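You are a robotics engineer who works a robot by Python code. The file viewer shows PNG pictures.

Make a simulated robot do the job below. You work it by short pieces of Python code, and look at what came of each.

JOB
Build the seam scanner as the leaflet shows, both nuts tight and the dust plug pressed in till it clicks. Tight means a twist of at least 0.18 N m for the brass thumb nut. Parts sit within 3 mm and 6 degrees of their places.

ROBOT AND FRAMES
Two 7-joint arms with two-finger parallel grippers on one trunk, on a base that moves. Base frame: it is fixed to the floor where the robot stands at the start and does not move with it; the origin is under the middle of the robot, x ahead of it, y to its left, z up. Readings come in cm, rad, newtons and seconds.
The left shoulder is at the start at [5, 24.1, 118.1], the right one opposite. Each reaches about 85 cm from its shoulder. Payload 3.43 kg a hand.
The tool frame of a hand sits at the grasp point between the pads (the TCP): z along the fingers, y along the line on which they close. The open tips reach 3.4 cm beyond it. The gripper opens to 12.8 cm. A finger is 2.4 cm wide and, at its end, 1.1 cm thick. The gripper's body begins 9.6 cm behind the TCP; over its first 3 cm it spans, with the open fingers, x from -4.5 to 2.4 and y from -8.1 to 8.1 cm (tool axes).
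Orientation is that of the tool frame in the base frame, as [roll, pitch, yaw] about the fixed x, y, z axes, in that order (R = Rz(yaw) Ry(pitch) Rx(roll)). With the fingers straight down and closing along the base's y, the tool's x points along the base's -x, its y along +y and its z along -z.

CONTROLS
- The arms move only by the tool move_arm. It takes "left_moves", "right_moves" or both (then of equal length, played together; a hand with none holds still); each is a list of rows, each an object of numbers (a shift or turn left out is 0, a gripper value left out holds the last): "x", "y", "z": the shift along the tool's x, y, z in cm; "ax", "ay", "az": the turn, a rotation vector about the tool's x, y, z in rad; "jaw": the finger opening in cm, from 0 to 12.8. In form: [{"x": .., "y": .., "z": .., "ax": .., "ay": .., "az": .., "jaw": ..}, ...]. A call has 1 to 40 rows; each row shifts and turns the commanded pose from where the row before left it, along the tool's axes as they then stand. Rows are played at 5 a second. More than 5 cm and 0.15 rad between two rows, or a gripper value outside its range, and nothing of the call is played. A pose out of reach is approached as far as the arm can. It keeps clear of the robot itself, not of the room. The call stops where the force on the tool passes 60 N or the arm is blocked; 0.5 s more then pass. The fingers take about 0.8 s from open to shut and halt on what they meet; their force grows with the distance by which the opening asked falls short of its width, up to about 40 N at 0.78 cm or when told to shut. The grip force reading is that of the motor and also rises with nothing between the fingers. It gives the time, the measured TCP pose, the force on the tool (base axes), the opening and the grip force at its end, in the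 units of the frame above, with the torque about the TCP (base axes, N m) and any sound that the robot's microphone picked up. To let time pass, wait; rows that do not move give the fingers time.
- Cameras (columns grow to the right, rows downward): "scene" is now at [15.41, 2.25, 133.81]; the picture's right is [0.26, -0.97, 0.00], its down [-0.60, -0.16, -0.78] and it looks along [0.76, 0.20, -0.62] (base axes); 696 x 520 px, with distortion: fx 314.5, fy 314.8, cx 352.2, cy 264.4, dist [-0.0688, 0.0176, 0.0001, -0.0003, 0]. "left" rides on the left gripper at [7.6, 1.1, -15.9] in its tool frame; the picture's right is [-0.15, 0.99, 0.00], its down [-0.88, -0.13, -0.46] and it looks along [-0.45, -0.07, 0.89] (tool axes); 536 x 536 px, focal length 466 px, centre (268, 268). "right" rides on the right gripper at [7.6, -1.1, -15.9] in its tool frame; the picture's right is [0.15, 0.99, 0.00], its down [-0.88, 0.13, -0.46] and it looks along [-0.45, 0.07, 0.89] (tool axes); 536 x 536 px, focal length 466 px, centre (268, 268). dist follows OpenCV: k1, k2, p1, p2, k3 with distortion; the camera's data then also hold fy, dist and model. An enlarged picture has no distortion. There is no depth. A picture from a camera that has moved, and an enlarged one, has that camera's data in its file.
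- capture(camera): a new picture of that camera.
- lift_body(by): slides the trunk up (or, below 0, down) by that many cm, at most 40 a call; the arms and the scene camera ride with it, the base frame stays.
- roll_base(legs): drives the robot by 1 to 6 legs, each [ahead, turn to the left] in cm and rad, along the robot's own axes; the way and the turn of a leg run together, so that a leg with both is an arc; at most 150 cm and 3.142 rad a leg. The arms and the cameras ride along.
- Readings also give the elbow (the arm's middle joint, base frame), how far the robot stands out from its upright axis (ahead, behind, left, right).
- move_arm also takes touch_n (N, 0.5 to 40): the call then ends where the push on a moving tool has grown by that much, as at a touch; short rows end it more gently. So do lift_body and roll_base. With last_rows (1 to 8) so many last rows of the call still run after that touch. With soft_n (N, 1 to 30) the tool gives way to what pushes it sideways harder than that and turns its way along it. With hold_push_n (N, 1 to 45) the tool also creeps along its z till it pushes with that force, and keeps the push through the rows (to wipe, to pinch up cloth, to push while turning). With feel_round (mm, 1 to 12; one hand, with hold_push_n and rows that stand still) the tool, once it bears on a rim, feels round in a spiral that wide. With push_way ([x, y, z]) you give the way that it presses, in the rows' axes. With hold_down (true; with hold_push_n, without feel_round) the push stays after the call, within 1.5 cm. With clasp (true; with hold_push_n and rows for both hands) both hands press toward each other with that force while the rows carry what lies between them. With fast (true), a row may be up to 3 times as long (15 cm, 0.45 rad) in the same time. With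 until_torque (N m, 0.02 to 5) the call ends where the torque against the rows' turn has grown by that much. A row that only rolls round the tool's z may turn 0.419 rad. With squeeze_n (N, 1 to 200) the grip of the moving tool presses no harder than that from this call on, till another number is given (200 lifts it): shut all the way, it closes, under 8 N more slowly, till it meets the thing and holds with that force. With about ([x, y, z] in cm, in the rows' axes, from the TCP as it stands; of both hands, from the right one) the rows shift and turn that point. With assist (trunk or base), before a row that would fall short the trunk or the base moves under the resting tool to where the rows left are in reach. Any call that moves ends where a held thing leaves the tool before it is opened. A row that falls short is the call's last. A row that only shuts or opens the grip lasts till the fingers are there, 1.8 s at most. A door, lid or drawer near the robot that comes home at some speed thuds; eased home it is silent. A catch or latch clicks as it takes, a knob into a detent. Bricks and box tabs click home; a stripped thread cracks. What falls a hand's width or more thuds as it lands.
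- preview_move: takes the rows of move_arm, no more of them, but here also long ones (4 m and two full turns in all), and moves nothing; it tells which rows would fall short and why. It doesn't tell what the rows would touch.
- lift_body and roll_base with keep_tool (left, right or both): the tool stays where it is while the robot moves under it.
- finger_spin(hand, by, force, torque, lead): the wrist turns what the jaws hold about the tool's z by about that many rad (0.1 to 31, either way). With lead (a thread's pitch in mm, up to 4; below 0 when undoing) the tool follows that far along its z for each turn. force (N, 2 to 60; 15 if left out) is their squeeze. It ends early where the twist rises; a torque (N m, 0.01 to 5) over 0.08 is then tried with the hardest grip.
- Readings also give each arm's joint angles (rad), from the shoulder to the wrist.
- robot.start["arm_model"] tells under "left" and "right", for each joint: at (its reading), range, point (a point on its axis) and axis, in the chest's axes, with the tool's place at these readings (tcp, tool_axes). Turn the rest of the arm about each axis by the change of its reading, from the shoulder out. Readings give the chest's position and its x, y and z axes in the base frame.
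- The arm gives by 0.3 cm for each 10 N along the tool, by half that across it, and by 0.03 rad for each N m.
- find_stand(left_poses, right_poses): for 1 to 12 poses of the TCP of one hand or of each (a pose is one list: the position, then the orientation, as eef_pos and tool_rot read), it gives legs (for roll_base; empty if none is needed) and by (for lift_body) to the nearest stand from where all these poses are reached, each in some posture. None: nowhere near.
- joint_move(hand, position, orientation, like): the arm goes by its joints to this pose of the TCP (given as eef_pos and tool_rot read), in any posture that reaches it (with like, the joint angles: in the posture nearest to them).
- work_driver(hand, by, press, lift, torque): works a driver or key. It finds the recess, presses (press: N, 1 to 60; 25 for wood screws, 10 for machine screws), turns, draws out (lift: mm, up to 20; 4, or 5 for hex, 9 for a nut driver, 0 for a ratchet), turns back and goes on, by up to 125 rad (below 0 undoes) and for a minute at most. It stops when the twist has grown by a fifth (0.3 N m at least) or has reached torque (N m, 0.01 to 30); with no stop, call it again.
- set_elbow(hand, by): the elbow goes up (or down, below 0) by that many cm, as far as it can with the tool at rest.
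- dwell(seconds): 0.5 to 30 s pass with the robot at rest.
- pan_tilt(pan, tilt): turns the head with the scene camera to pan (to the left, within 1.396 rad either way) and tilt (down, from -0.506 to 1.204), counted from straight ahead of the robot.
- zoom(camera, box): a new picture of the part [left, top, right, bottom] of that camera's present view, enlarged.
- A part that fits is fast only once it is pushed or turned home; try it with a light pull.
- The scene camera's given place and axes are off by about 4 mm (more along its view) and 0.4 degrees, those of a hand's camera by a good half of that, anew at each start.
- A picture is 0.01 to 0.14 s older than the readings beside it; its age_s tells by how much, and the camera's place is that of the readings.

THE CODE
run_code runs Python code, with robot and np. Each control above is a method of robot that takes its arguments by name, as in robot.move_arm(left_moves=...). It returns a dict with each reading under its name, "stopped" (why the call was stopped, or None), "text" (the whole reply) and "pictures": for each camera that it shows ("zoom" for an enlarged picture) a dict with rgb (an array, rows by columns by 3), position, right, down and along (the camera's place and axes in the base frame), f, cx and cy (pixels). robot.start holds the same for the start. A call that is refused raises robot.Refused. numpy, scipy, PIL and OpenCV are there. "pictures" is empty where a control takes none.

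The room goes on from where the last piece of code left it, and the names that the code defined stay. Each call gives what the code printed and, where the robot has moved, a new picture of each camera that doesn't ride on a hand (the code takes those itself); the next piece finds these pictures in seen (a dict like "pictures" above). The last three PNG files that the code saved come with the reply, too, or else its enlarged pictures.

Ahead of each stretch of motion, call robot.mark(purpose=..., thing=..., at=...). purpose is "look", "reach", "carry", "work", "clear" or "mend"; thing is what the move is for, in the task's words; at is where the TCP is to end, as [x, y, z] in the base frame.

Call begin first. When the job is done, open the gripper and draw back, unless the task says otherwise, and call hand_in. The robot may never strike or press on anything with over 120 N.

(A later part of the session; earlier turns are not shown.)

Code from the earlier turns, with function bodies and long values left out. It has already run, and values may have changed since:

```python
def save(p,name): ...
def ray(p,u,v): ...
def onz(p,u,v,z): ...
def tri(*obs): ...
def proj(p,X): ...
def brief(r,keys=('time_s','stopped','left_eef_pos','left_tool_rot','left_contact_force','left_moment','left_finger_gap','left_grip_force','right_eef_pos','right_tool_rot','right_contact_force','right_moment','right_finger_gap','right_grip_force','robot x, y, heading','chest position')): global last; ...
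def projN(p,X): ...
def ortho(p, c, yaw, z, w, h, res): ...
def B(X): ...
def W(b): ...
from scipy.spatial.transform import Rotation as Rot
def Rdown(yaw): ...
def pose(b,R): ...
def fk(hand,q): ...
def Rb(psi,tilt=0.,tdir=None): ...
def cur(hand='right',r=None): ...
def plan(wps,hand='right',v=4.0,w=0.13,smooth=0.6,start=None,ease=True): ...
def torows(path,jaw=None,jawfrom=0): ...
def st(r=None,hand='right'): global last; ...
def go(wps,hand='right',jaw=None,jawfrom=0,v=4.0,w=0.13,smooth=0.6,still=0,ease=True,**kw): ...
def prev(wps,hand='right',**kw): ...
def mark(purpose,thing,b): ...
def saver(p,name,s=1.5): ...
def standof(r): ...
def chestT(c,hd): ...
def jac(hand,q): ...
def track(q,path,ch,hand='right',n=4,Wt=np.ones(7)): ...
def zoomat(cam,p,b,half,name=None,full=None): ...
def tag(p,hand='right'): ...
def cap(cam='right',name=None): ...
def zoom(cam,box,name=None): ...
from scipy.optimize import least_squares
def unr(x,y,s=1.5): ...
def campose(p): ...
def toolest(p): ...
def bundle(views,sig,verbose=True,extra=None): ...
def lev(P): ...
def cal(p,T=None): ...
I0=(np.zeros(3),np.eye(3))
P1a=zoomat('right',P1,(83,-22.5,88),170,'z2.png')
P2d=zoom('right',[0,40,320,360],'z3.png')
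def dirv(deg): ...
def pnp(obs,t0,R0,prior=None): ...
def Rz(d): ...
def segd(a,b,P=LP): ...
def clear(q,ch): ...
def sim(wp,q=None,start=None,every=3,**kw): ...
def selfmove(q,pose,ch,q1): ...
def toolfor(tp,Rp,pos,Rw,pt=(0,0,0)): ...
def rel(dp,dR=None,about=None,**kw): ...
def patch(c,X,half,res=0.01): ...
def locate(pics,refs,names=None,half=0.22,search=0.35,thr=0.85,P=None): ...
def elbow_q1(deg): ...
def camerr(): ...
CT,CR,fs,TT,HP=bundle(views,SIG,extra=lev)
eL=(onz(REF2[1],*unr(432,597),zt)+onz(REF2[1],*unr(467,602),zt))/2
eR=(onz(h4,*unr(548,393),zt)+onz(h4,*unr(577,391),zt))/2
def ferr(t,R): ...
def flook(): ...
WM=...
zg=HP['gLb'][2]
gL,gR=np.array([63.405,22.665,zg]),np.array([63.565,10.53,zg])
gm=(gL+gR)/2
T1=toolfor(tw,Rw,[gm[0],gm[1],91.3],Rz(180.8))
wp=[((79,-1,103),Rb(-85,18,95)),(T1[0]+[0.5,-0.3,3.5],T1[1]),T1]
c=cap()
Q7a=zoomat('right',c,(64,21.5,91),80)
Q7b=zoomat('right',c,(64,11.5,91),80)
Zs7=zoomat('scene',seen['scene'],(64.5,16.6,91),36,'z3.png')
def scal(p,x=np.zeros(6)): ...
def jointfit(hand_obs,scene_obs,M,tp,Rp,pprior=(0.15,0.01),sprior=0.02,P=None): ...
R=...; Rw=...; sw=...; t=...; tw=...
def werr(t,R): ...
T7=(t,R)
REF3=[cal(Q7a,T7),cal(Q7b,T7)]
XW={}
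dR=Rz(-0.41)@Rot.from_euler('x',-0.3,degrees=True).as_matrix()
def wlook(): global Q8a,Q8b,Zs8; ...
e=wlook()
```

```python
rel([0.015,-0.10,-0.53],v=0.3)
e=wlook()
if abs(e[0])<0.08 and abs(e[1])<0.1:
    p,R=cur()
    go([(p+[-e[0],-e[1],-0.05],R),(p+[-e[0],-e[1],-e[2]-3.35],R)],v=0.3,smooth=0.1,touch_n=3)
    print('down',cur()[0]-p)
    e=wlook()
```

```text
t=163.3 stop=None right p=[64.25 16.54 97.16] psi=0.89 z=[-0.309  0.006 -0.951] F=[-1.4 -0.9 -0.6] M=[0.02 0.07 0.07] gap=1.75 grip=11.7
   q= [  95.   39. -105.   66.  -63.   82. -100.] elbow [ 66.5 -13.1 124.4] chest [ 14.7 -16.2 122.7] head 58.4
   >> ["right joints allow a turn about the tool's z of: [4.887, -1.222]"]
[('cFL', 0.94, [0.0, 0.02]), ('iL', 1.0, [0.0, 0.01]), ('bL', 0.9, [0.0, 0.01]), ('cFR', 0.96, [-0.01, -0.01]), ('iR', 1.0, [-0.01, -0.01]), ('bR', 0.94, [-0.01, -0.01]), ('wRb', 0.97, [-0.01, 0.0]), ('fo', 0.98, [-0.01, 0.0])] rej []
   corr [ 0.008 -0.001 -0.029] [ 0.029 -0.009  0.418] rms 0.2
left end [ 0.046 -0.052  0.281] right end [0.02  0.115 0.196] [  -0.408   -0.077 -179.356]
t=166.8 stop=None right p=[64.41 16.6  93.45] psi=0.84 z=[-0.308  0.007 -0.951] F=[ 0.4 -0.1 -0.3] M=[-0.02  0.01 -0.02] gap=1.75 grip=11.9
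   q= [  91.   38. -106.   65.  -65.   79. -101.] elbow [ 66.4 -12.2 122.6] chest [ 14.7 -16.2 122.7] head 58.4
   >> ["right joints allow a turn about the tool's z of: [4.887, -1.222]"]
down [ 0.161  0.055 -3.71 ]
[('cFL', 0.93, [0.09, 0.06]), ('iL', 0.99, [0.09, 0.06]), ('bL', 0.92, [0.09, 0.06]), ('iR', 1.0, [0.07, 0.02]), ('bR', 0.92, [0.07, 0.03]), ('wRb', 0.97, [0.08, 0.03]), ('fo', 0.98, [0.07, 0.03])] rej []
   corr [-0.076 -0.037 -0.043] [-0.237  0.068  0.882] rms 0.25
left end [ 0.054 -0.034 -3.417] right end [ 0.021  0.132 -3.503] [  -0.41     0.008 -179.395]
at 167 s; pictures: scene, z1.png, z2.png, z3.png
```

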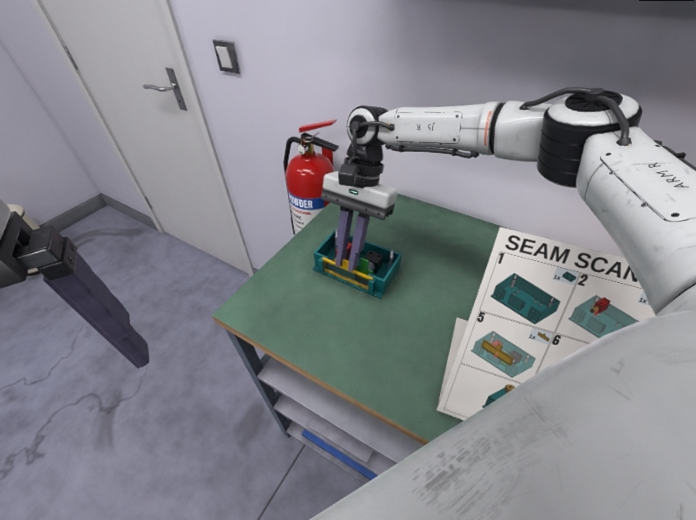

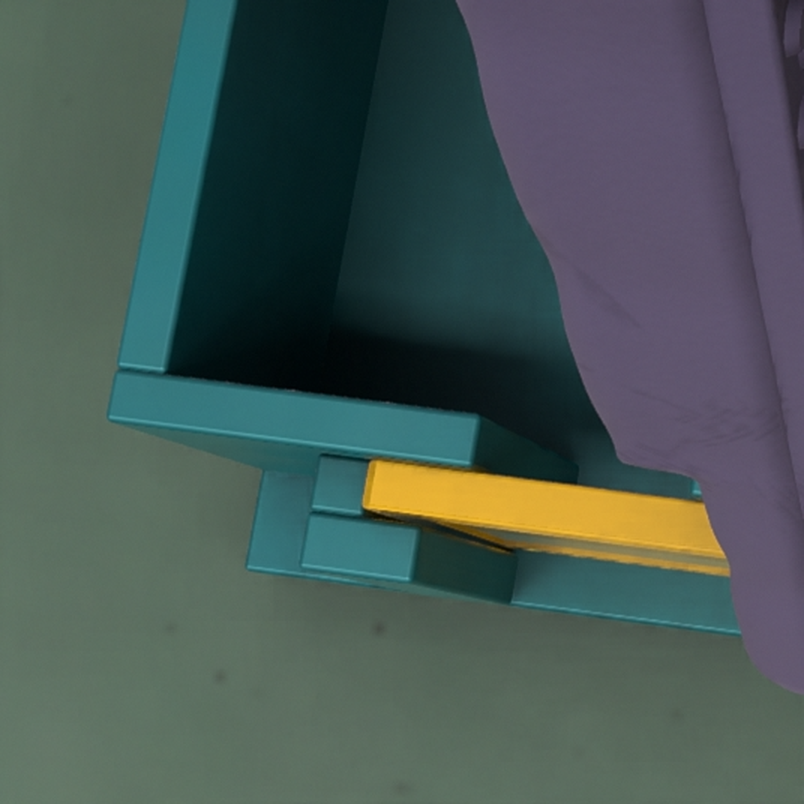

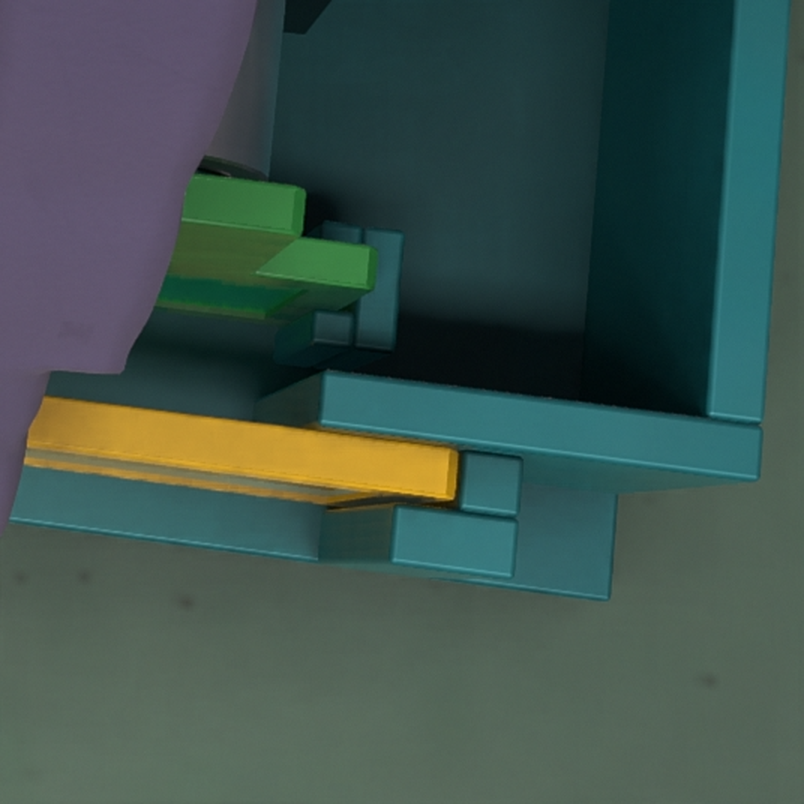

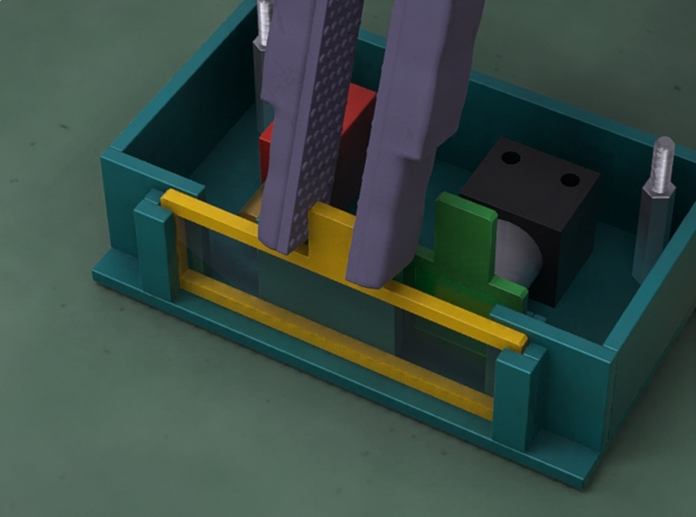

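```python
p,R=cur()
mark('clear','yellow window',p+[0,0,6])
r=robot.move_arm(right_moves=[{'jaw':2.4}]);st(r)
RD=Rb(-90)
wp=[(p+[-0.2,0,6],R),((78,-1,101.5),Rb(-50,6,130)),((83,-23.3,99),RD)]
sim(wp)
sim(wp+[((83,-23.3,91.2),RD)])
mark('reach','lid',(83,-23.3,91.2))
go(wp,smooth=0.4,jaw=5.0,jawfrom=4)
P10=cap('right','z1.png');P10a=zoomat('right',P10,(78.5,-23,88),115,'z2.png');P10b=zoomat('right',P10,(87.5,-23,88),115,'z3.png')
```

```text
t=167.6 stop=None right p=[64.43 16.57 93.46] psi=0.84 z=[-0.308  0.007 -0.951] F=[-0.2 -0.3  0.5] M=[-0.   -0.03 -0.02] gap=2.41 grip=0.1
   q= [  91.   38. -106.   65.  -65.   79. -101.] elbow [ 66.3 -12.5 122.7] chest [ 14.7 -16.2 122.7] head 58.4
   >> ['left_mean force: [-0.11, 0.1, 0.12]', 'right_mean force: [0.25, -0.07, -0.03]', "right joints allow a turn about the tool's z of: [4.887, -1.222]"]
rows 17 clear [4.6 3.1 4.3 8.1] wall 91.1 elbow z 120.0 126.4 err 0.0 qend [ 114.  103. -109.   92.  -95.   95.  -41.]
rows 19 clear [4.6 3.1 2.6 8.1] wall 91.1 elbow z 120.0 126.4 err 0.0 qend [ 110.  102. -120.   90.  -94.   80.  -41.]
t=171.6 stop=None right p=[ 82.98 -23.48  99.41] psi=-90.05 z=[-0.005 -0.001 -1.   ] F=[0.3 0.3 0.3] M=[-0.03 -0.01  0.02] gap=5.02 grip=0.0
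   q= [ 118.  103. -111.   92.  -96.   97.  -42.] elbow [ 61.7 -44.2 119.7] chest [ 14.8 -16.2 122.7] head 58.4
   >> ["right joints allow a turn about the tool's z of: [3.665, -2.269]"]
at 172 s; pictures: scene, z1.png, z2.png, z3.png
```

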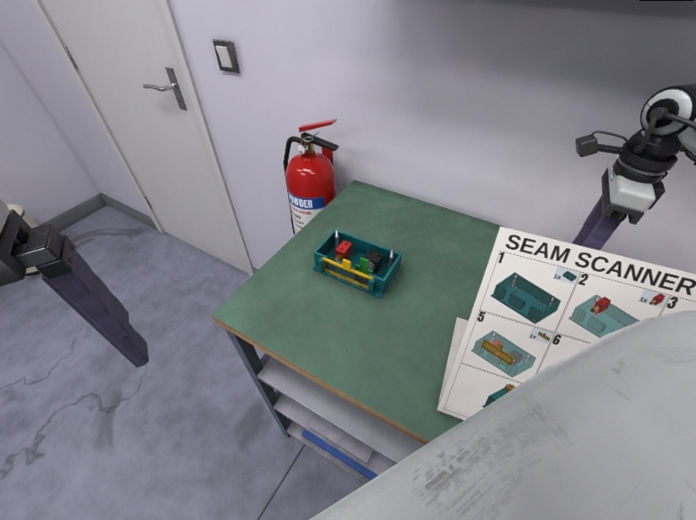

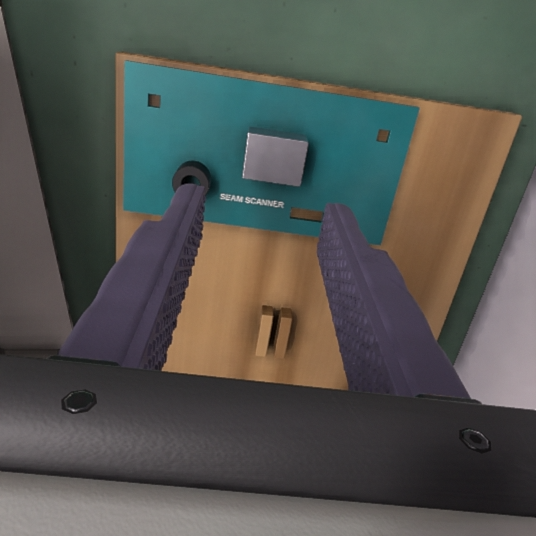

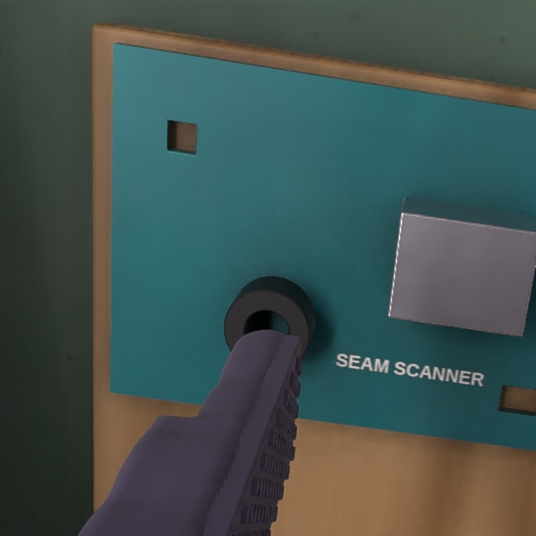

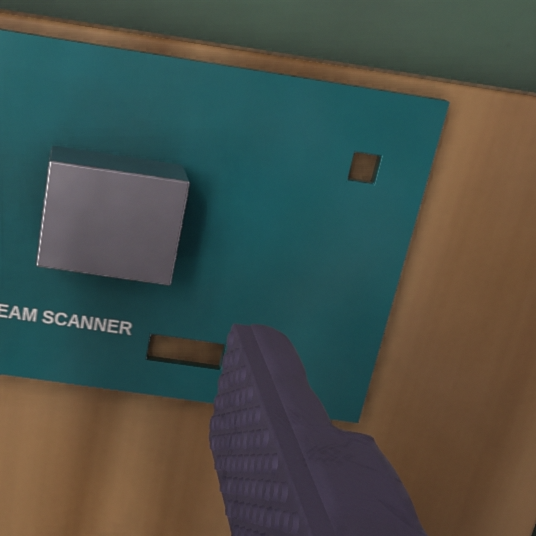

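```python
a,b,l1,l2=cal(P10a),cal(P10b),cal(P1a),cal(P2d)
for n,u,v in [('hBR',(189,181),(263,208)),('hFR',(170,285),(317,233)),('hFL',(37,265),(281,305)),('hBL',(50,161),(227,280)),('BR',(449,100),(277,31)),('FR',(358,423),(465,130))]: print(n,tri((b,*u),(l1,*v)))
zl_=87.05
cs=np.array([onz(a,114,43,zl_),onz(b,449,100,zl_),onz(b,358,423,zl_),onz(a,111,392,zl_)]);print(cs)
c0=cs.mean(0);ex=(cs[1]+cs[2]-cs[0]-cs[3]);yl=np.degrees(np.arctan2(ex[1],ex[0]));print(c0,yl,np.linalg.norm(ex)/2,np.linalg.norm(cs[0]+cs[1]-cs[2]-cs[3])/2)
Rlid=Rz(90+yl)   # lid model: x to its back, y to its left
tol=lambda X:(Rlid.T@(X-c0)).round(3)
print('holeL',[tol(onz(a,*uv,zl_)) for uv in ((167,120),(198,123),(196,155),(166,152))])
print('holeR',[tol(onz(b,*uv,zl_)) for uv in ((353,151),(382,154),(377,184),(348,180))])
print('slot',[tol(onz(b,*uv,zl_)) for uv in ((150,334),(146,361))],[tol(onz(l2,*uv,zl_)) for uv in ((279,226),(297,235),(275,286),(256,278))])
print('handle',[tol(onz(b,*uv,89.4)) for uv in ((50,161),(189,181),(170,285),(37,265))])
print('sock',tol(onz(l1,272,370,88.5)),tol(onz(l2,159,419,88.5)),tol(onz(a,224,325,88.5)),tol(onz(a,312,333,88.5)))
hc=np.mean([HP[k] for k in ('cFL','cFR','cBL','cBR')],0);print(hc,[(Rz(-0.95)@(X-hc)).round(3) for X in (HP['sL'],HP['sR'],(eL+eR)/2)])
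zoomat('scene',seen['scene'],(68,16,89),35,'z2.png')
```

```text
hBR (array([ 85.238, -21.399,  88.763]), [0.11, 0.11])
hFR (array([ 85.253, -23.865,  88.935]), [0.014, 0.014])
hFL (array([ 81.894, -23.853,  88.93 ]), [0.042, 0.042])
hBL (array([ 81.886, -21.369,  88.795]), [0.079, 0.079])
BR (array([ 91.592, -18.946,  86.63 ]), [0.134, 0.134])
FR (array([ 91.491, -27.707,  86.999]), [0.031, 0.031])
[[ 74.675 -18.715  87.05 ]
 [ 91.506 -18.782  87.05 ]
 [ 91.486 -27.656  87.05 ]
 [ 74.618 -27.55   87.05 ]]
[ 83.072 -23.176  87.05 ] -0.2937370416507668 16.8496780587598 8.85493263707494
holeL [array([2.871, 7.127, 0.   ]), array([2.913, 6.376, 0.   ]), array([2.154, 6.393, 0.   ]), array([2.117, 7.129, 0.   ])]
holeR [array([ 2.89 , -6.372,  0.   ]), array([ 2.926, -7.117,  0.   ]), array([ 2.178, -7.191,  0.   ]), array([ 2.168, -6.429,  0.   ])]
slot [array([-2.667, -2.122,  0.   ]), array([-3.459, -2.147,  0.   ])] [array([-2.787, -4.155,  0.   ]), array([-3.513, -4.144,  0.   ]), array([-3.522, -2.016,  0.   ]), array([-2.763, -1.984,  0.   ])]
handle [array([1.993, 1.155, 2.35 ]), array([ 2.015, -2.127,  2.35 ]), array([-0.527, -2.135,  2.35 ]), array([-0.505,  1.151,  2.35 ])]
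sock [-1.722  4.146  1.45 ] [-1.703  4.226  1.45 ] [-1.602  5.242  1.45 ] [-1.486  3.029  1.45 ]
[68.268 16.671 89.895] [array([2.626, 6.818, 1.776]), array([ 2.606, -6.817,  1.781]), array([-3.023, -3.196, -1.695])]
at 172 s; pictures: z2.png
```

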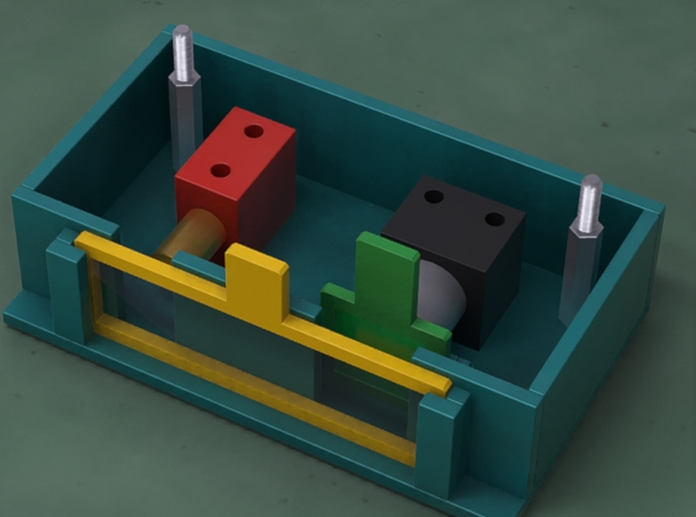

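```python
hcen=np.mean([onz(b,*uv,88.85) for uv in ((50,161),(189,181),(170,285),(37,265))],0);print(hcen)
RD=Rb(-90+yl)
t,R=toolest(P10b);p,_=cur();off=p-t
G=np.array([hcen[0],hcen[1],90.8])+off
sim([(G,RD)])
go([(G+[0,0,4],RD),(G,RD)],v=1.8)
D1=zoom('right',[40,70,310,340],'z1.png');D2=zoom('right',[220,90,490,360],'z2.png')
```

```text
[ 83.595 -22.571  88.85 ]
rows 5 clear [4.2 2.7 2.6 8.4] wall 91.6 elbow z 119.6 120.1 err 0.0 qend [ 113.  100. -124.   89.  -94.   79.  -41.]
t=173.3 stop=None right p=[ 83.55 -22.43  90.88] psi=-89.99 z=[ 0.007 -0.006 -1.   ] F=[0.3 0.3 0.2] M=[-0.03 -0.01  0.01] gap=5.02 grip=0.0
   q= [ 110.   99. -121.   89.  -93.   78.  -41.] elbow [ 62.9 -43.  120.4] chest [ 14.8 -16.3 122.7] head 58.4
   >> ["right joints allow a turn about the tool's z of: [3.665, -2.269]"]
at 173 s; pictures: scene, z1.png, z2.png
```

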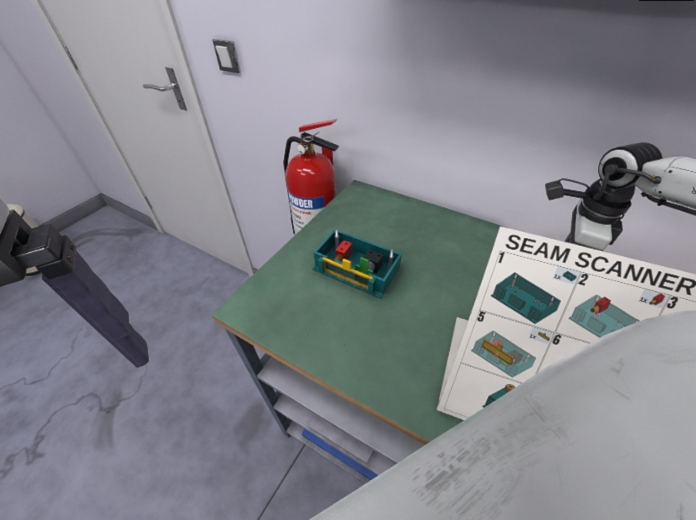

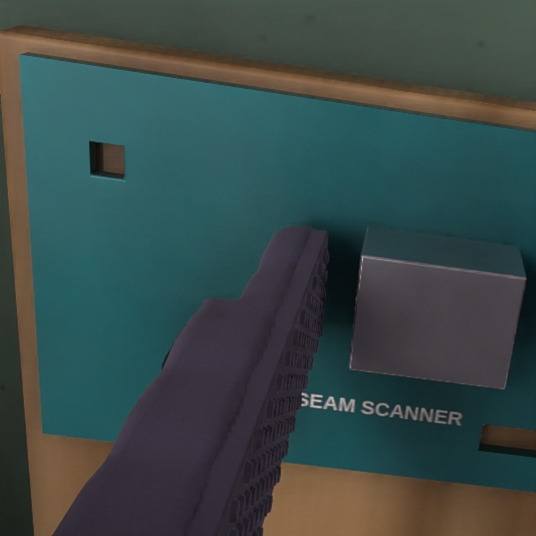

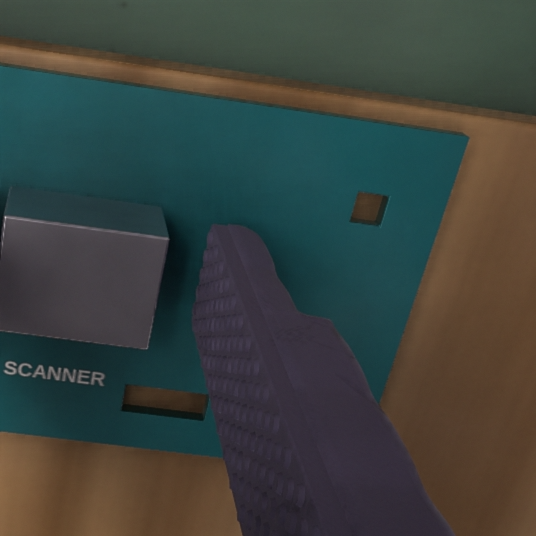

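```python
hh=np.array([onz(cal(D1,I0),*uv,2.03) for uv in ((362,255),(526,277),(505,389),(350,369))]);print(hh,hh.mean(0))
assert abs(hh.mean(0)[1])<0.35
r=robot.move_arm(right_moves=[{'y':float(hh.mean(0)[1]),'x':float(hh.mean(0)[0])},{'jaw':0.0},{}],squeeze_n=35);st(r)
assert 2.9<r['right_finger_gap']<3.6
p,R=cur()
Tl=hc+Rz(0.95)@[0.74,-0.5,0];Tl[2]=97.7
mark('carry','lid',(Tl[0],Tl[1],94.2))
wp=[(p+[0,0,8],R),((80,-3,101.5),Rb(-125)),(Tl+[0.2,-0.3,2.8],Rb(-179.05)),(Tl,None)]
sim(wp+[(Tl-[0,0,3.5],None)])
go(wp,v=3.5)
c=cap('right','z0.png');D3=zoom('right',[30,50,300,320],'z1.png');D4=zoom('right',[230,70,500,340],'z2.png');Zs9=zoomat('scene',seen['scene'],(68,16.5,91),42,'z3.png')
```

```text
[[ 1.166 -1.768  2.03 ]
 [ 1.171  1.594  2.03 ]
 [-1.422  1.604  2.03 ]
 [-1.413 -1.769  2.03 ]] [-0.124 -0.085  2.03 ]
t=175.1 stop=None right p=[ 83.65 -22.52  90.78] psi=-90.27 z=[ 0.006 -0.006 -1.   ] F=[-0.5  0.6  1. ] M=[-0.13 -0.23 -0.01] gap=3.38 grip=28.8
   q= [ 110.   99. -121.   89.  -94.   78.  -40.] elbow [ 62.6 -43.5 120.7] chest [ 14.8 -16.3 122.7] head 58.4
   >> ['left_mean force: [-0.32, 0.05, 0.29]', 'right_mean force: [0.14, 0.0, 0.26]', "right joints allow a turn about the tool's z of: [3.665, -2.269]"]
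rows 18 clear [4.5 3.  2.9 8.8] wall 91.7 elbow z 120.4 128.1 err 0.0 qend [  98.   39. -114.   73.  -78.   74.   88.]
t=179.4 stop=None right p=[68.99 16.17 97.79] psi=-178.97 z=[ 0.    -0.002 -1.   ] F=[ 0.2  0.2 -1. ] M=[-0.05 -0.02  0.01] gap=3.38 grip=29.2
   q= [ 103.   39. -115.   74.  -75.   77.   88.] elbow [ 66.4 -13.2 127.7] chest [ 14.8 -16.3 122.7] head 58.4
   >> ["right joints allow a turn about the tool's z of: [1.571, -4.538]"]
at 179 s; pictures: scene, z1.png, z2.png, z3.png
```

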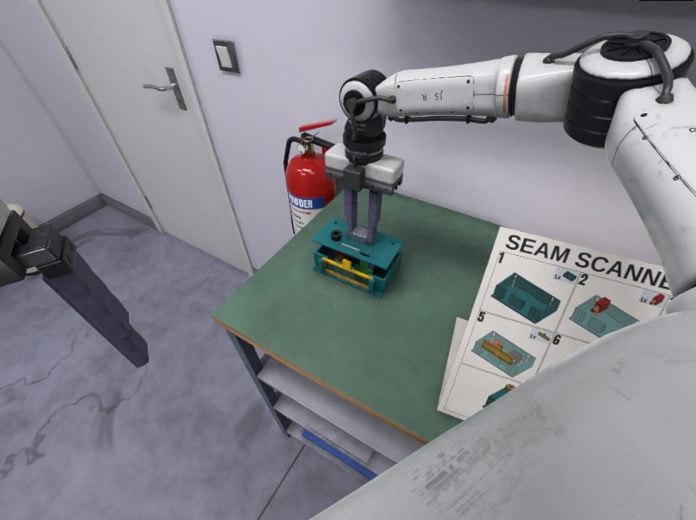

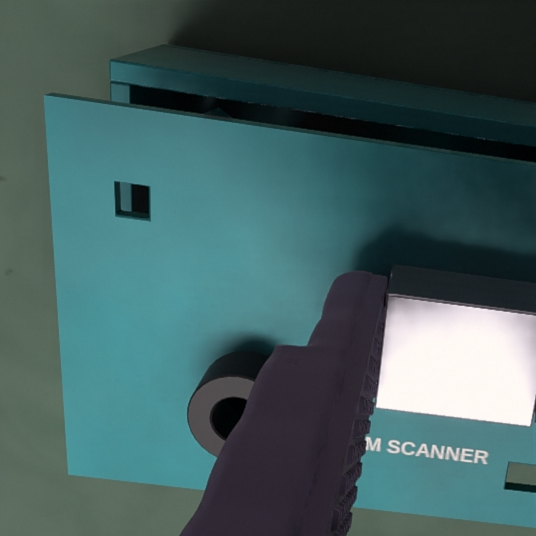

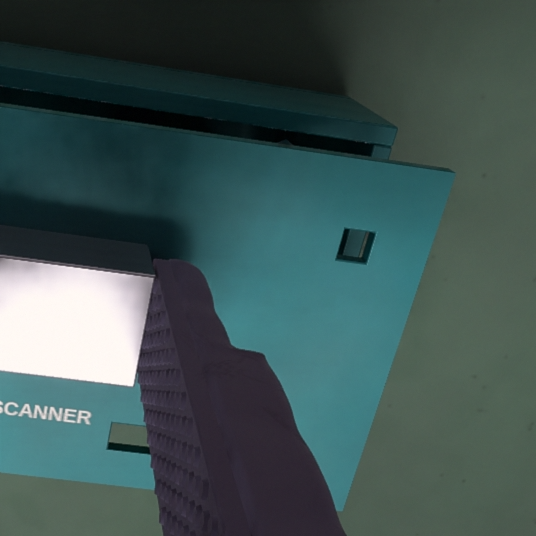

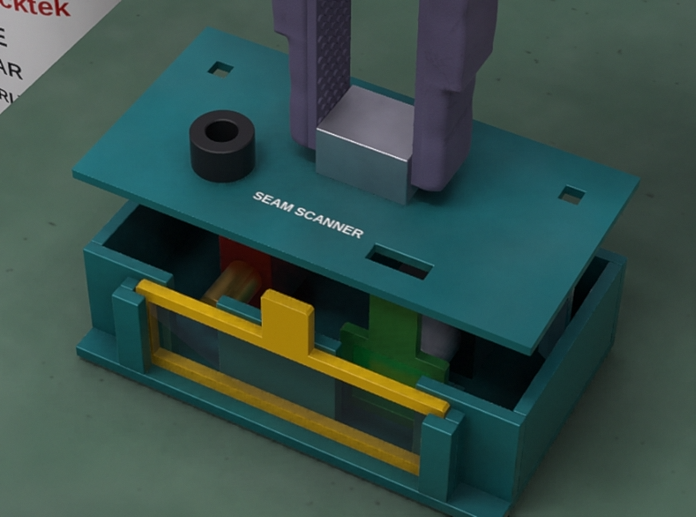

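```python
def ru(u,v): return ((536-u)*1.5-.5,(536-v)*1.5-.5)
DM=dict(BL=(4.46,8.48,0),BR=(4.46,-8.48,0),FL=(-4.46,8.48,0),FR=(-4.46,-8.48,0),hL=(2.58,6.8,0),hR=(2.58,-6.8,0))
(t,R),(td,Rd),sd=jointfit(
 [(D3,dict(BL=ru(44.5,95.5),FL=ru(67.5,474.5),hL=ru(133,201.7),cBL=ru(110.5,60.5))),(D4,dict(BR=ru(455.5,172.5),hR=ru(356,246.7),cBR=ru(398.5,127.5)))],
 [(Zs9,dict(FL=(73,169),FR=(531,346),BR=(641,178),BL=(208,27),hL=(220.5,69),hR=(571.5,194.5),cFL=(83,249),cFR=(519,427),cBR=(628,256),gLf=(138,305),gRf=(422,424)))],DM,np.array([-0.72,-0.49,3.9]),np.diag([1.,-1,-1]),pprior=(0.2,0.01),sprior=0.004)
print(td,Rd)
def derr(t,R):
    a,b=[t+R@(td+Rd@(sd*DM[k]-[0,0,0.35]))-HP[s] for k,s in (('hL','sL'),('hR','sR'))]
    print('left',a,'right',b,Rot.from_matrix(R@Rd).as_euler('xyz',degrees=True));return (a+b)/2
e=derr(t,R);T9=(t,R)
for k in ('FL','FR','BL','BR'): print(k,t+R@(td+Rd@(sd*DM[k]))-HP['c'+k])
```

```text
[('h', 'FL', [1.5, 0.7]), ('h', 'hL', [-1.0, -1.8]), ('h', 'cBL', [-0.8, 2.4])] scale [0.996 1.001 1.   ] scene [-0.14  -0.243  0.287] [-6.026  9.057  9.3  ]
[-0.705 -0.495  3.915] [[ 1.    -0.002  0.004]
 [-0.002 -1.     0.001]
 [ 0.004 -0.001 -1.   ]]
left [-0.259 -0.065  1.824] right [-0.19  -0.047  1.81 ] [0.042 0.26  1.157]
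FL [-0.173 -0.084  3.983]
FR [-0.104 -0.095  3.967]
BL [-0.241 -0.036  3.945]
BR [-0.184 -0.042  3.934]
at 179 s; pictures: none, as the robot has not moved
```

```python
rel([-e[0],-e[1],-e[2]+0.85],Rz(-0.25),about=R@(td+Rd@[2.58,0,0]),v=0.5)
D5=zoom('right',[30,50,300,320],'z1.png');D6=zoom('right',[230,70,500,340],'z2.png');Zs10=zoomat('scene',seen['scene'],(68,16.5,90.5),40,'z3.png')
```

```text
t=180.4 stop=None right p=[69.09 16.3  96.79] psi=-178.97 z=[ 0.    -0.002 -1.   ] F=[ 0.1  1.3 -2.8] M=[-0.04 -0.03  0.01] gap=3.38 grip=28.8
   q= [ 102.   39. -115.   73.  -75.   76.   87.] elbow [ 66.2 -13.1 127.1] chest [ 14.8 -16.2 122.7] head 58.4
   >> ["right joints allow a turn about the tool's z of: [1.571, -4.538]"]
at 180 s; pictures: scene, z1.png, z2.png, z3.png
```

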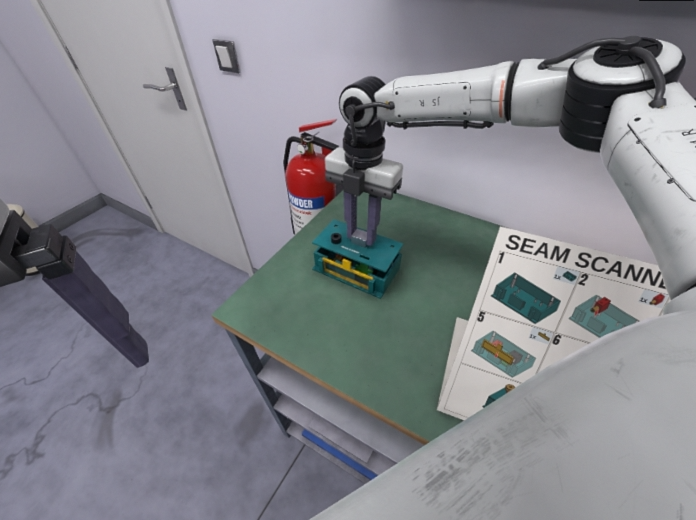

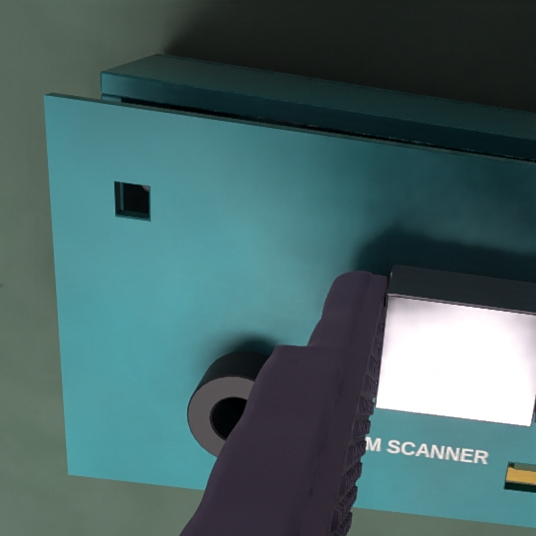

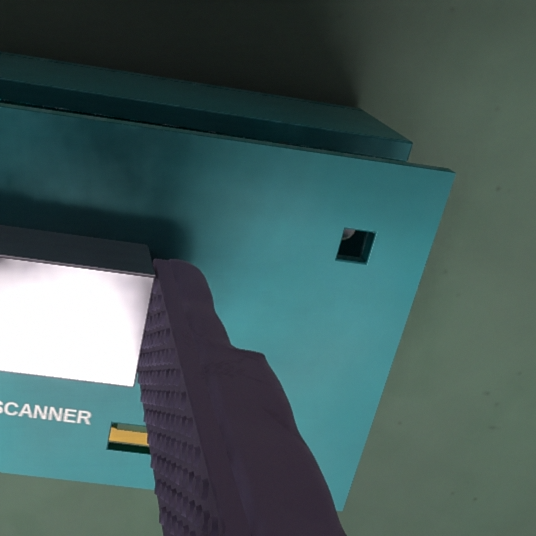

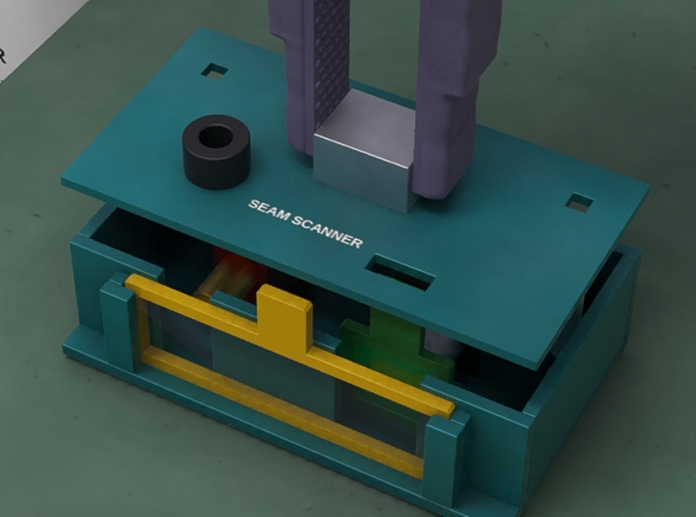

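```python
(t,R),(td,Rd),sd=jointfit(
 [(D5,dict(BL=ru(44.5,95.5),FL=ru(67.5,474.5),hL=ru(133,201.7),cBL=ru(100.5,71.5))),(D6,dict(BR=ru(455.5,172.5),hR=ru(356,246.7),cBR=ru(414,142)))],
 [(Zs10,dict(FL=(61,178),FR=(538,362),BR=(651,186),BL=(201,28),hL=(214,71.5),hR=(579,203),cFL=(69,241),cFR=(528,428),cBR=(642,250),gLf=(127,300),gRf=(426,425)))],DM,td,Rd,pprior=(0.05,0.003),sprior=0.004)
e=derr(t,R)
assert np.abs(e[:2]).max()<0.15
rel([-e[0],-e[1],-e[2]+0.15],v=0.2,touch_n=2.5)
D7=zoom('right',[52,107,142,197],'z1.png');D8=zoom('right',[364,149,454,239],'z2.png');Zs11=zoomat('scene',seen['scene'],(68,14,91),30,'z3.png')
```

```text
[('h', 'FL', [1.8, 0.8]), ('h', 'hL', [-1.0, -1.6]), ('h', 'cBL', [-0.8, 2.3]), ('s', 'FL', [-1.0, -1.5])] scale [0.997 1.002 1.   ] scene [-0.263 -0.088  0.231] [-7.962  7.156  7.487]
left [-0.138  0.042  0.824] right [-0.055  0.049  0.826] [-0.026  0.29   1.216]
t=181.9 stop=None right p=[69.37 16.25 96.05] psi=-178.97 z=[ 0.    -0.002 -1.   ] F=[-0.7 -0.2 -2.2] M=[ 0.01 -0.03  0.  ] gap=3.38 grip=28.6
   q= [ 101.   39. -115.   72.  -76.   76.   87.] elbow [ 66.4 -12.9 127.2] chest [ 14.8 -16.2 122.7] head 58.4
   >> ["right joints allow a turn about the tool's z of: [1.571, -4.538]"]
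at 182 s; pictures: scene, z1.png, z2.png, z3.png
```

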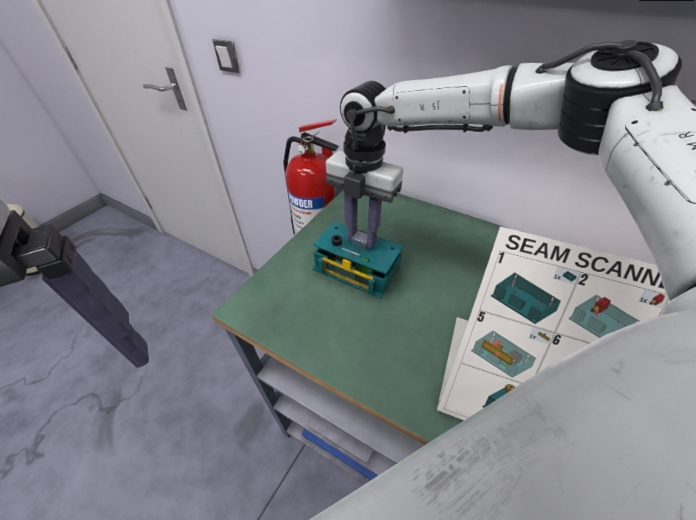

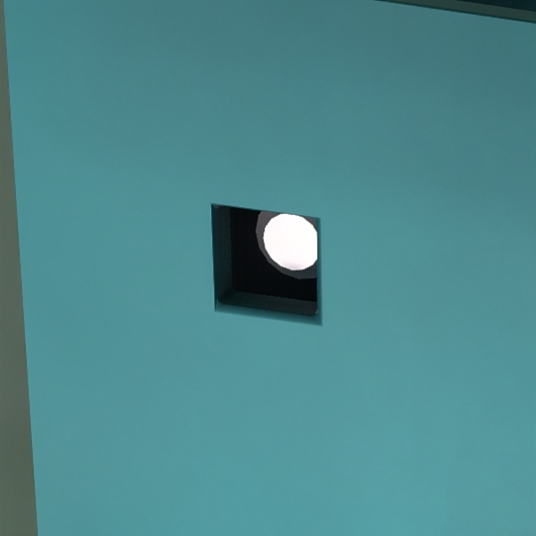

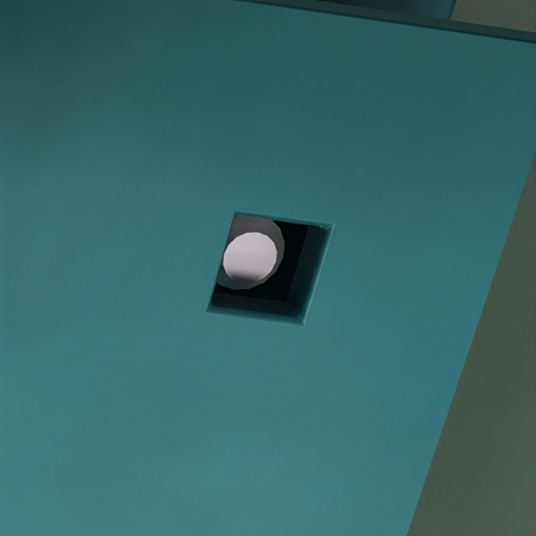

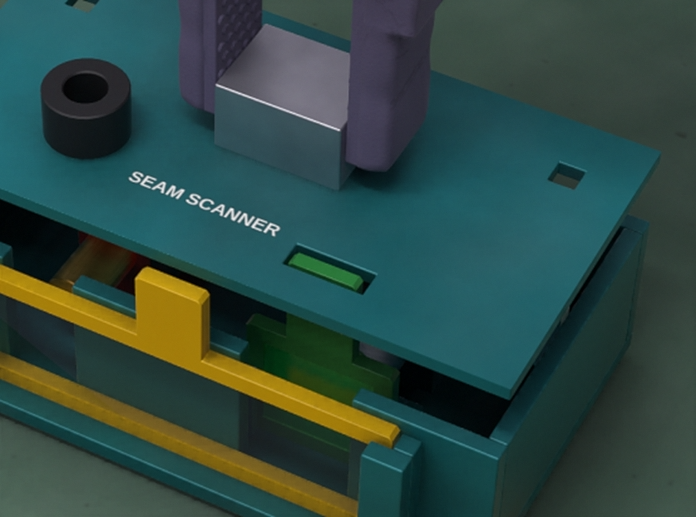

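```python
a,b=cal(D7,I0),cal(D8,I0)
hL_,hR_=onz(a,267.3,264,3.92),onz(b,270,267.8,3.92);sp=np.linalg.norm(hL_-hR_)
from scipy.optimize import brentq
zz=brentq(lambda z_:np.linalg.norm(onz(a,291,242,z_)-onz(b,250,258,z_))-sp,3,6)
dL,dR_=onz(a,291,242,zz)-hL_,onz(b,250,258,zz)-hR_;print(sp,zz,dL,dR_)
p,R=cur();m=R@((dL+dR_)/2*[1,1,0]);yaw=-np.degrees(((R@dL)[0]-(R@dR_)[0])/sp);print(m,yaw)
assert np.abs(m).max()<0.15
ab=R@((hL_+hR_)/2);dRm=Rz(yaw);p1=p+m*[1,1,0]+(np.eye(3)-dRm)@ab
go([(p1+[0,0,-0.05],dRm@R),(p1+[0,0,-2.15],None)],v=0.25,w=0.01,smooth=0.1,touch_n=6)
print('down',cur()[0]-p)
zoomat('scene',seen['scene'],(68,16.5,90),38,'z3.png')
```

```text
13.598221490072484 4.4216400142520245 [0.043 0.012 0.502] [-0.087  0.012  0.502]
[-0.022 -0.012  0.   ] -0.5478590659528813
t=185.3 stop=stopped in row 12 (right hand): the force on the tool changed by as much as was asked; the commanded pose now lies on the row's line, as far along as the tool got right p=[69.22 16.21 94.39] psi=-179.89 z=[-0.004 -0.005 -1.   ] F=[-0.7 -0.2  0.6] M=[-0.27  0.16  0.04] gap=3.38 grip=29.4
   q= [  99.   38. -116.   71.  -76.   74.   88.] elbow [ 66.3 -12.4 125.6] chest [ 14.8 -16.3 122.7] head 58.4
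   >> ["right joints allow a turn about the tool's z of: [1.396, -4.538]", "stopped in row 12 (right hand): the force on the tool changed by as much as was asked; the commanded pose now lies on the row's line, as far along as the tool got"]
down [-0.148 -0.05  -1.66 ]
at 185 s; pictures: scene, z3.png
```

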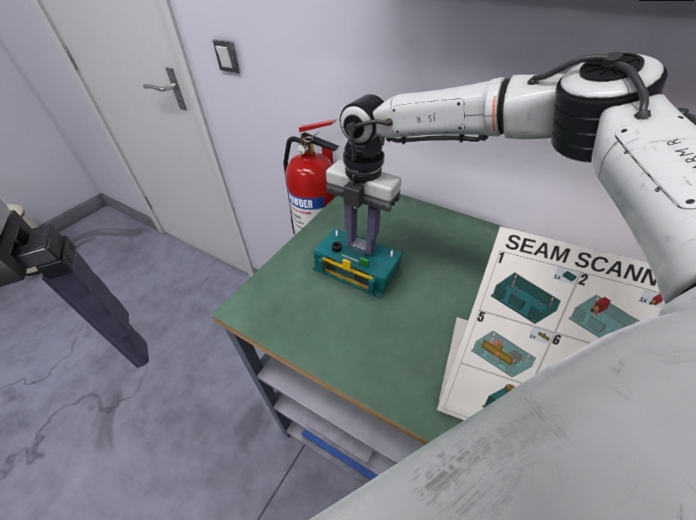

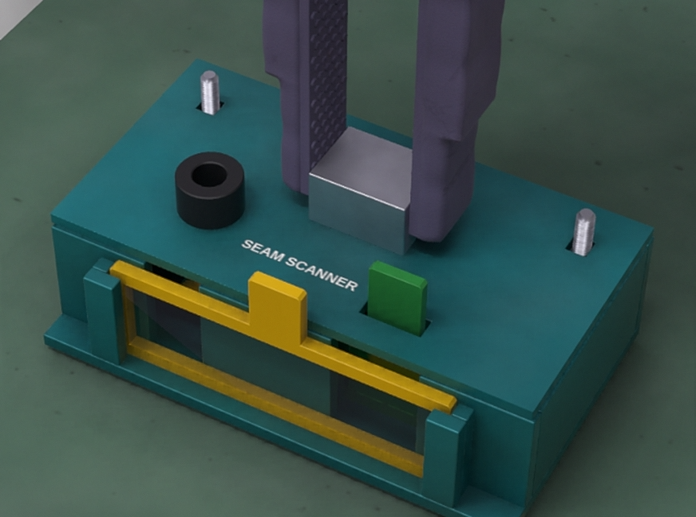

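```python
p,R=cur()
mark('clear','lid',p+[0,0,5])
r=robot.move_arm(right_moves=[{'jaw':4.4}]);st(r)
c=cap();Q9a=zoomat('right',c,(69.5,22,90.3),110);Q9b=zoomat('right',c,(69.5,11,90.3),110)
wp=[(p+[0,0,5.5],R),((79,-1,102),Rb(-165)),((84,-22,102),Rb(-150))]
sim(wp)
mark('reach','first brass thumb nut',(84.6,-43.5,90.6))
go(wp,smooth=0.4)
r=robot.set_elbow(hand='right',by=127.5-last['right_elbow'][2]);st(r)
RN=Rb(-145)
wp=[((84.6,-43.5,96),RN)]
sim(wp+[((84.6,-43.5,90.6),None)])
Zs12=zoomat('scene',seen['scene'],(68,16.5,89.5),38,'z3.png');saver(Q9a,'z1.png');saver(Q9b,'z2.png')
```

```text
t=186.1 stop=None right p=[69.22 16.22 94.39] psi=-179.89 z=[-0.004 -0.005 -1.   ] F=[-0.2  0.9  0.2] M=[-0.01  0.03  0.03] gap=4.34 grip=0.1
   q= [  99.   38. -116.   71.  -76.   74.   88.] elbow [ 66.3 -12.4 125.6] chest [ 14.8 -16.3 122.7] head 58.4
   >> ['left_mean force: [-0.01, -0.36, 0.1]', 'right_mean force: [0.39, -0.03, -0.02]', "right joints allow a turn about the tool's z of: [1.396, -4.538]"]
rows 14 clear [ 4.1  2.6  4.6 11. ] wall 94.0 elbow z 120.3 128.5 err 0.0 qend [ 123.  100. -112.   89.  -95.  101.   19.]
t=189.3 stop=None right p=[ 84.08 -22.13 101.46] psi=-150.15 z=[ 0.006  0.008 -1.   ] F=[-0.7 -0.2 -0.3] M=[ 0.    0.03 -0.01] gap=4.34 grip=0.1
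   q= [ 118.   99. -109.   89.  -94.   98.   19.] elbow [ 62.6 -43.2 120.9] chest [ 14.8 -16.3 122.7] head 58.4
   >> ["right joints allow a turn about the tool's z of: [2.618, -3.316]"]
t=191.5 stop=None right p=[ 84.12 -22.11 101.49] psi=-149.81 z=[ 0.005  0.005 -1.   ] F=[-0.2 -0.3 -0.4] M=[-0.01 -0.01  0.01] gap=4.34 grip=0.1
   q= [ 49. 101. -53.  89. -83.  86.  18.] elbow [ 62.6 -43.6 126.6] chest [ 14.8 -16.3 122.7] head 58.4
rows 9 clear [10.4  8.9  5.9 10.4] wall 94.1 elbow z 126.8 130.4 err 0.0 qend [ 56. 113. -95.  74. -65.  60. -23.]
at 192 s; pictures: scene, z3.png, z1.png, z2.png
```

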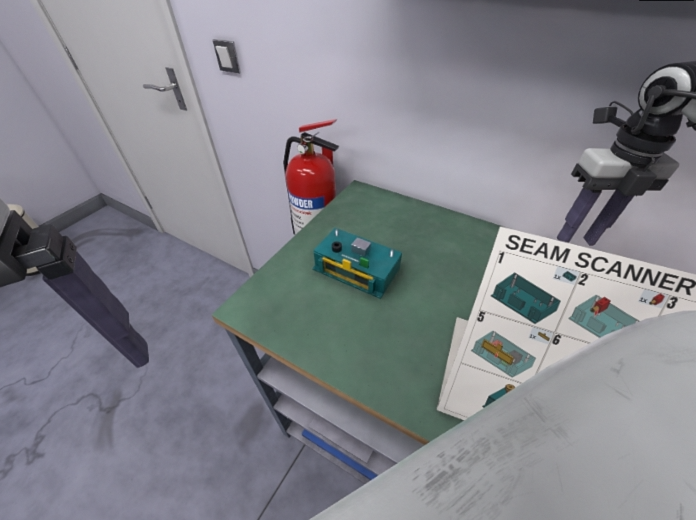

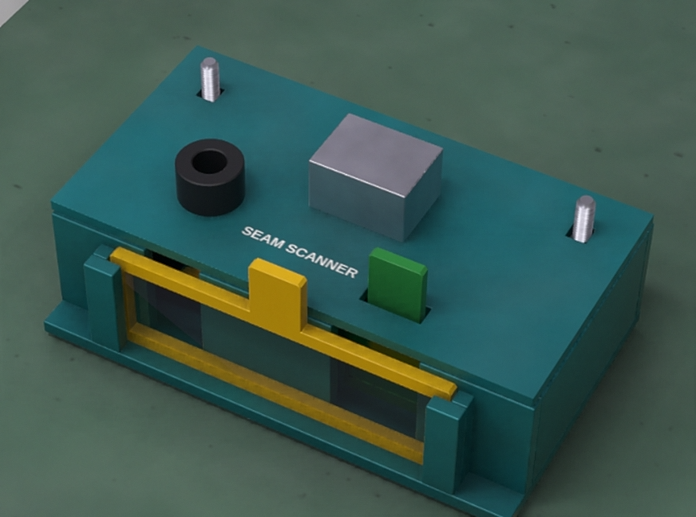

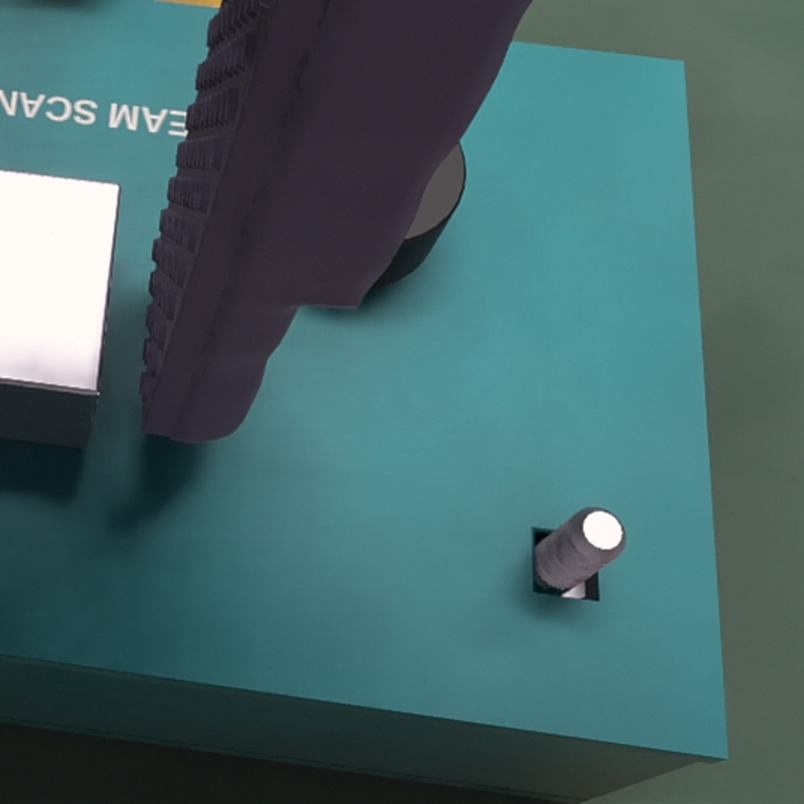

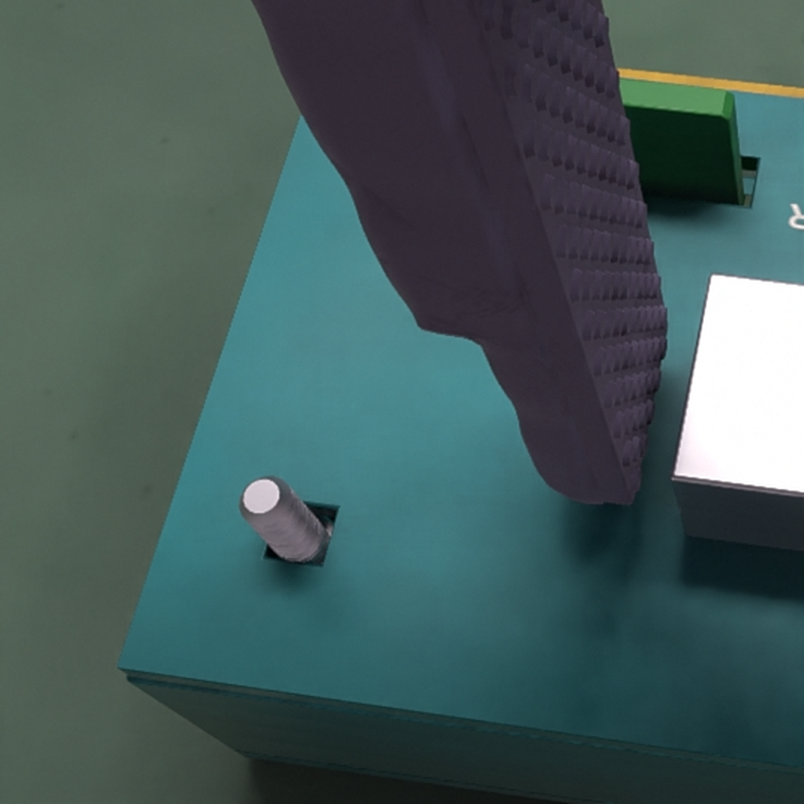

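```python
go(wp)
N1=cap('right','z1.png');N1a=zoomat('right',N1,(84.6,-43.5,88),50,'z2.png')
```

```text
t=193.5 stop=None right p=[ 84.57 -43.5   96.02] psi=-145.16 z=[-0.004  0.006 -1.   ] F=[ 0.2  0.6 -0.3] M=[0.04 0.02 0.04] gap=4.34 grip=0.0
   q= [ 52. 117. -85.  76. -65.  67. -22.] elbow [ 56.9 -47.8 130.7] chest [ 14.8 -16.3 122.7] head 58.4
   >> ["right joints allow a turn about the tool's z of: [4.538, -2.618]"]
at 194 s; pictures: scene, z1.png, z2.png
```

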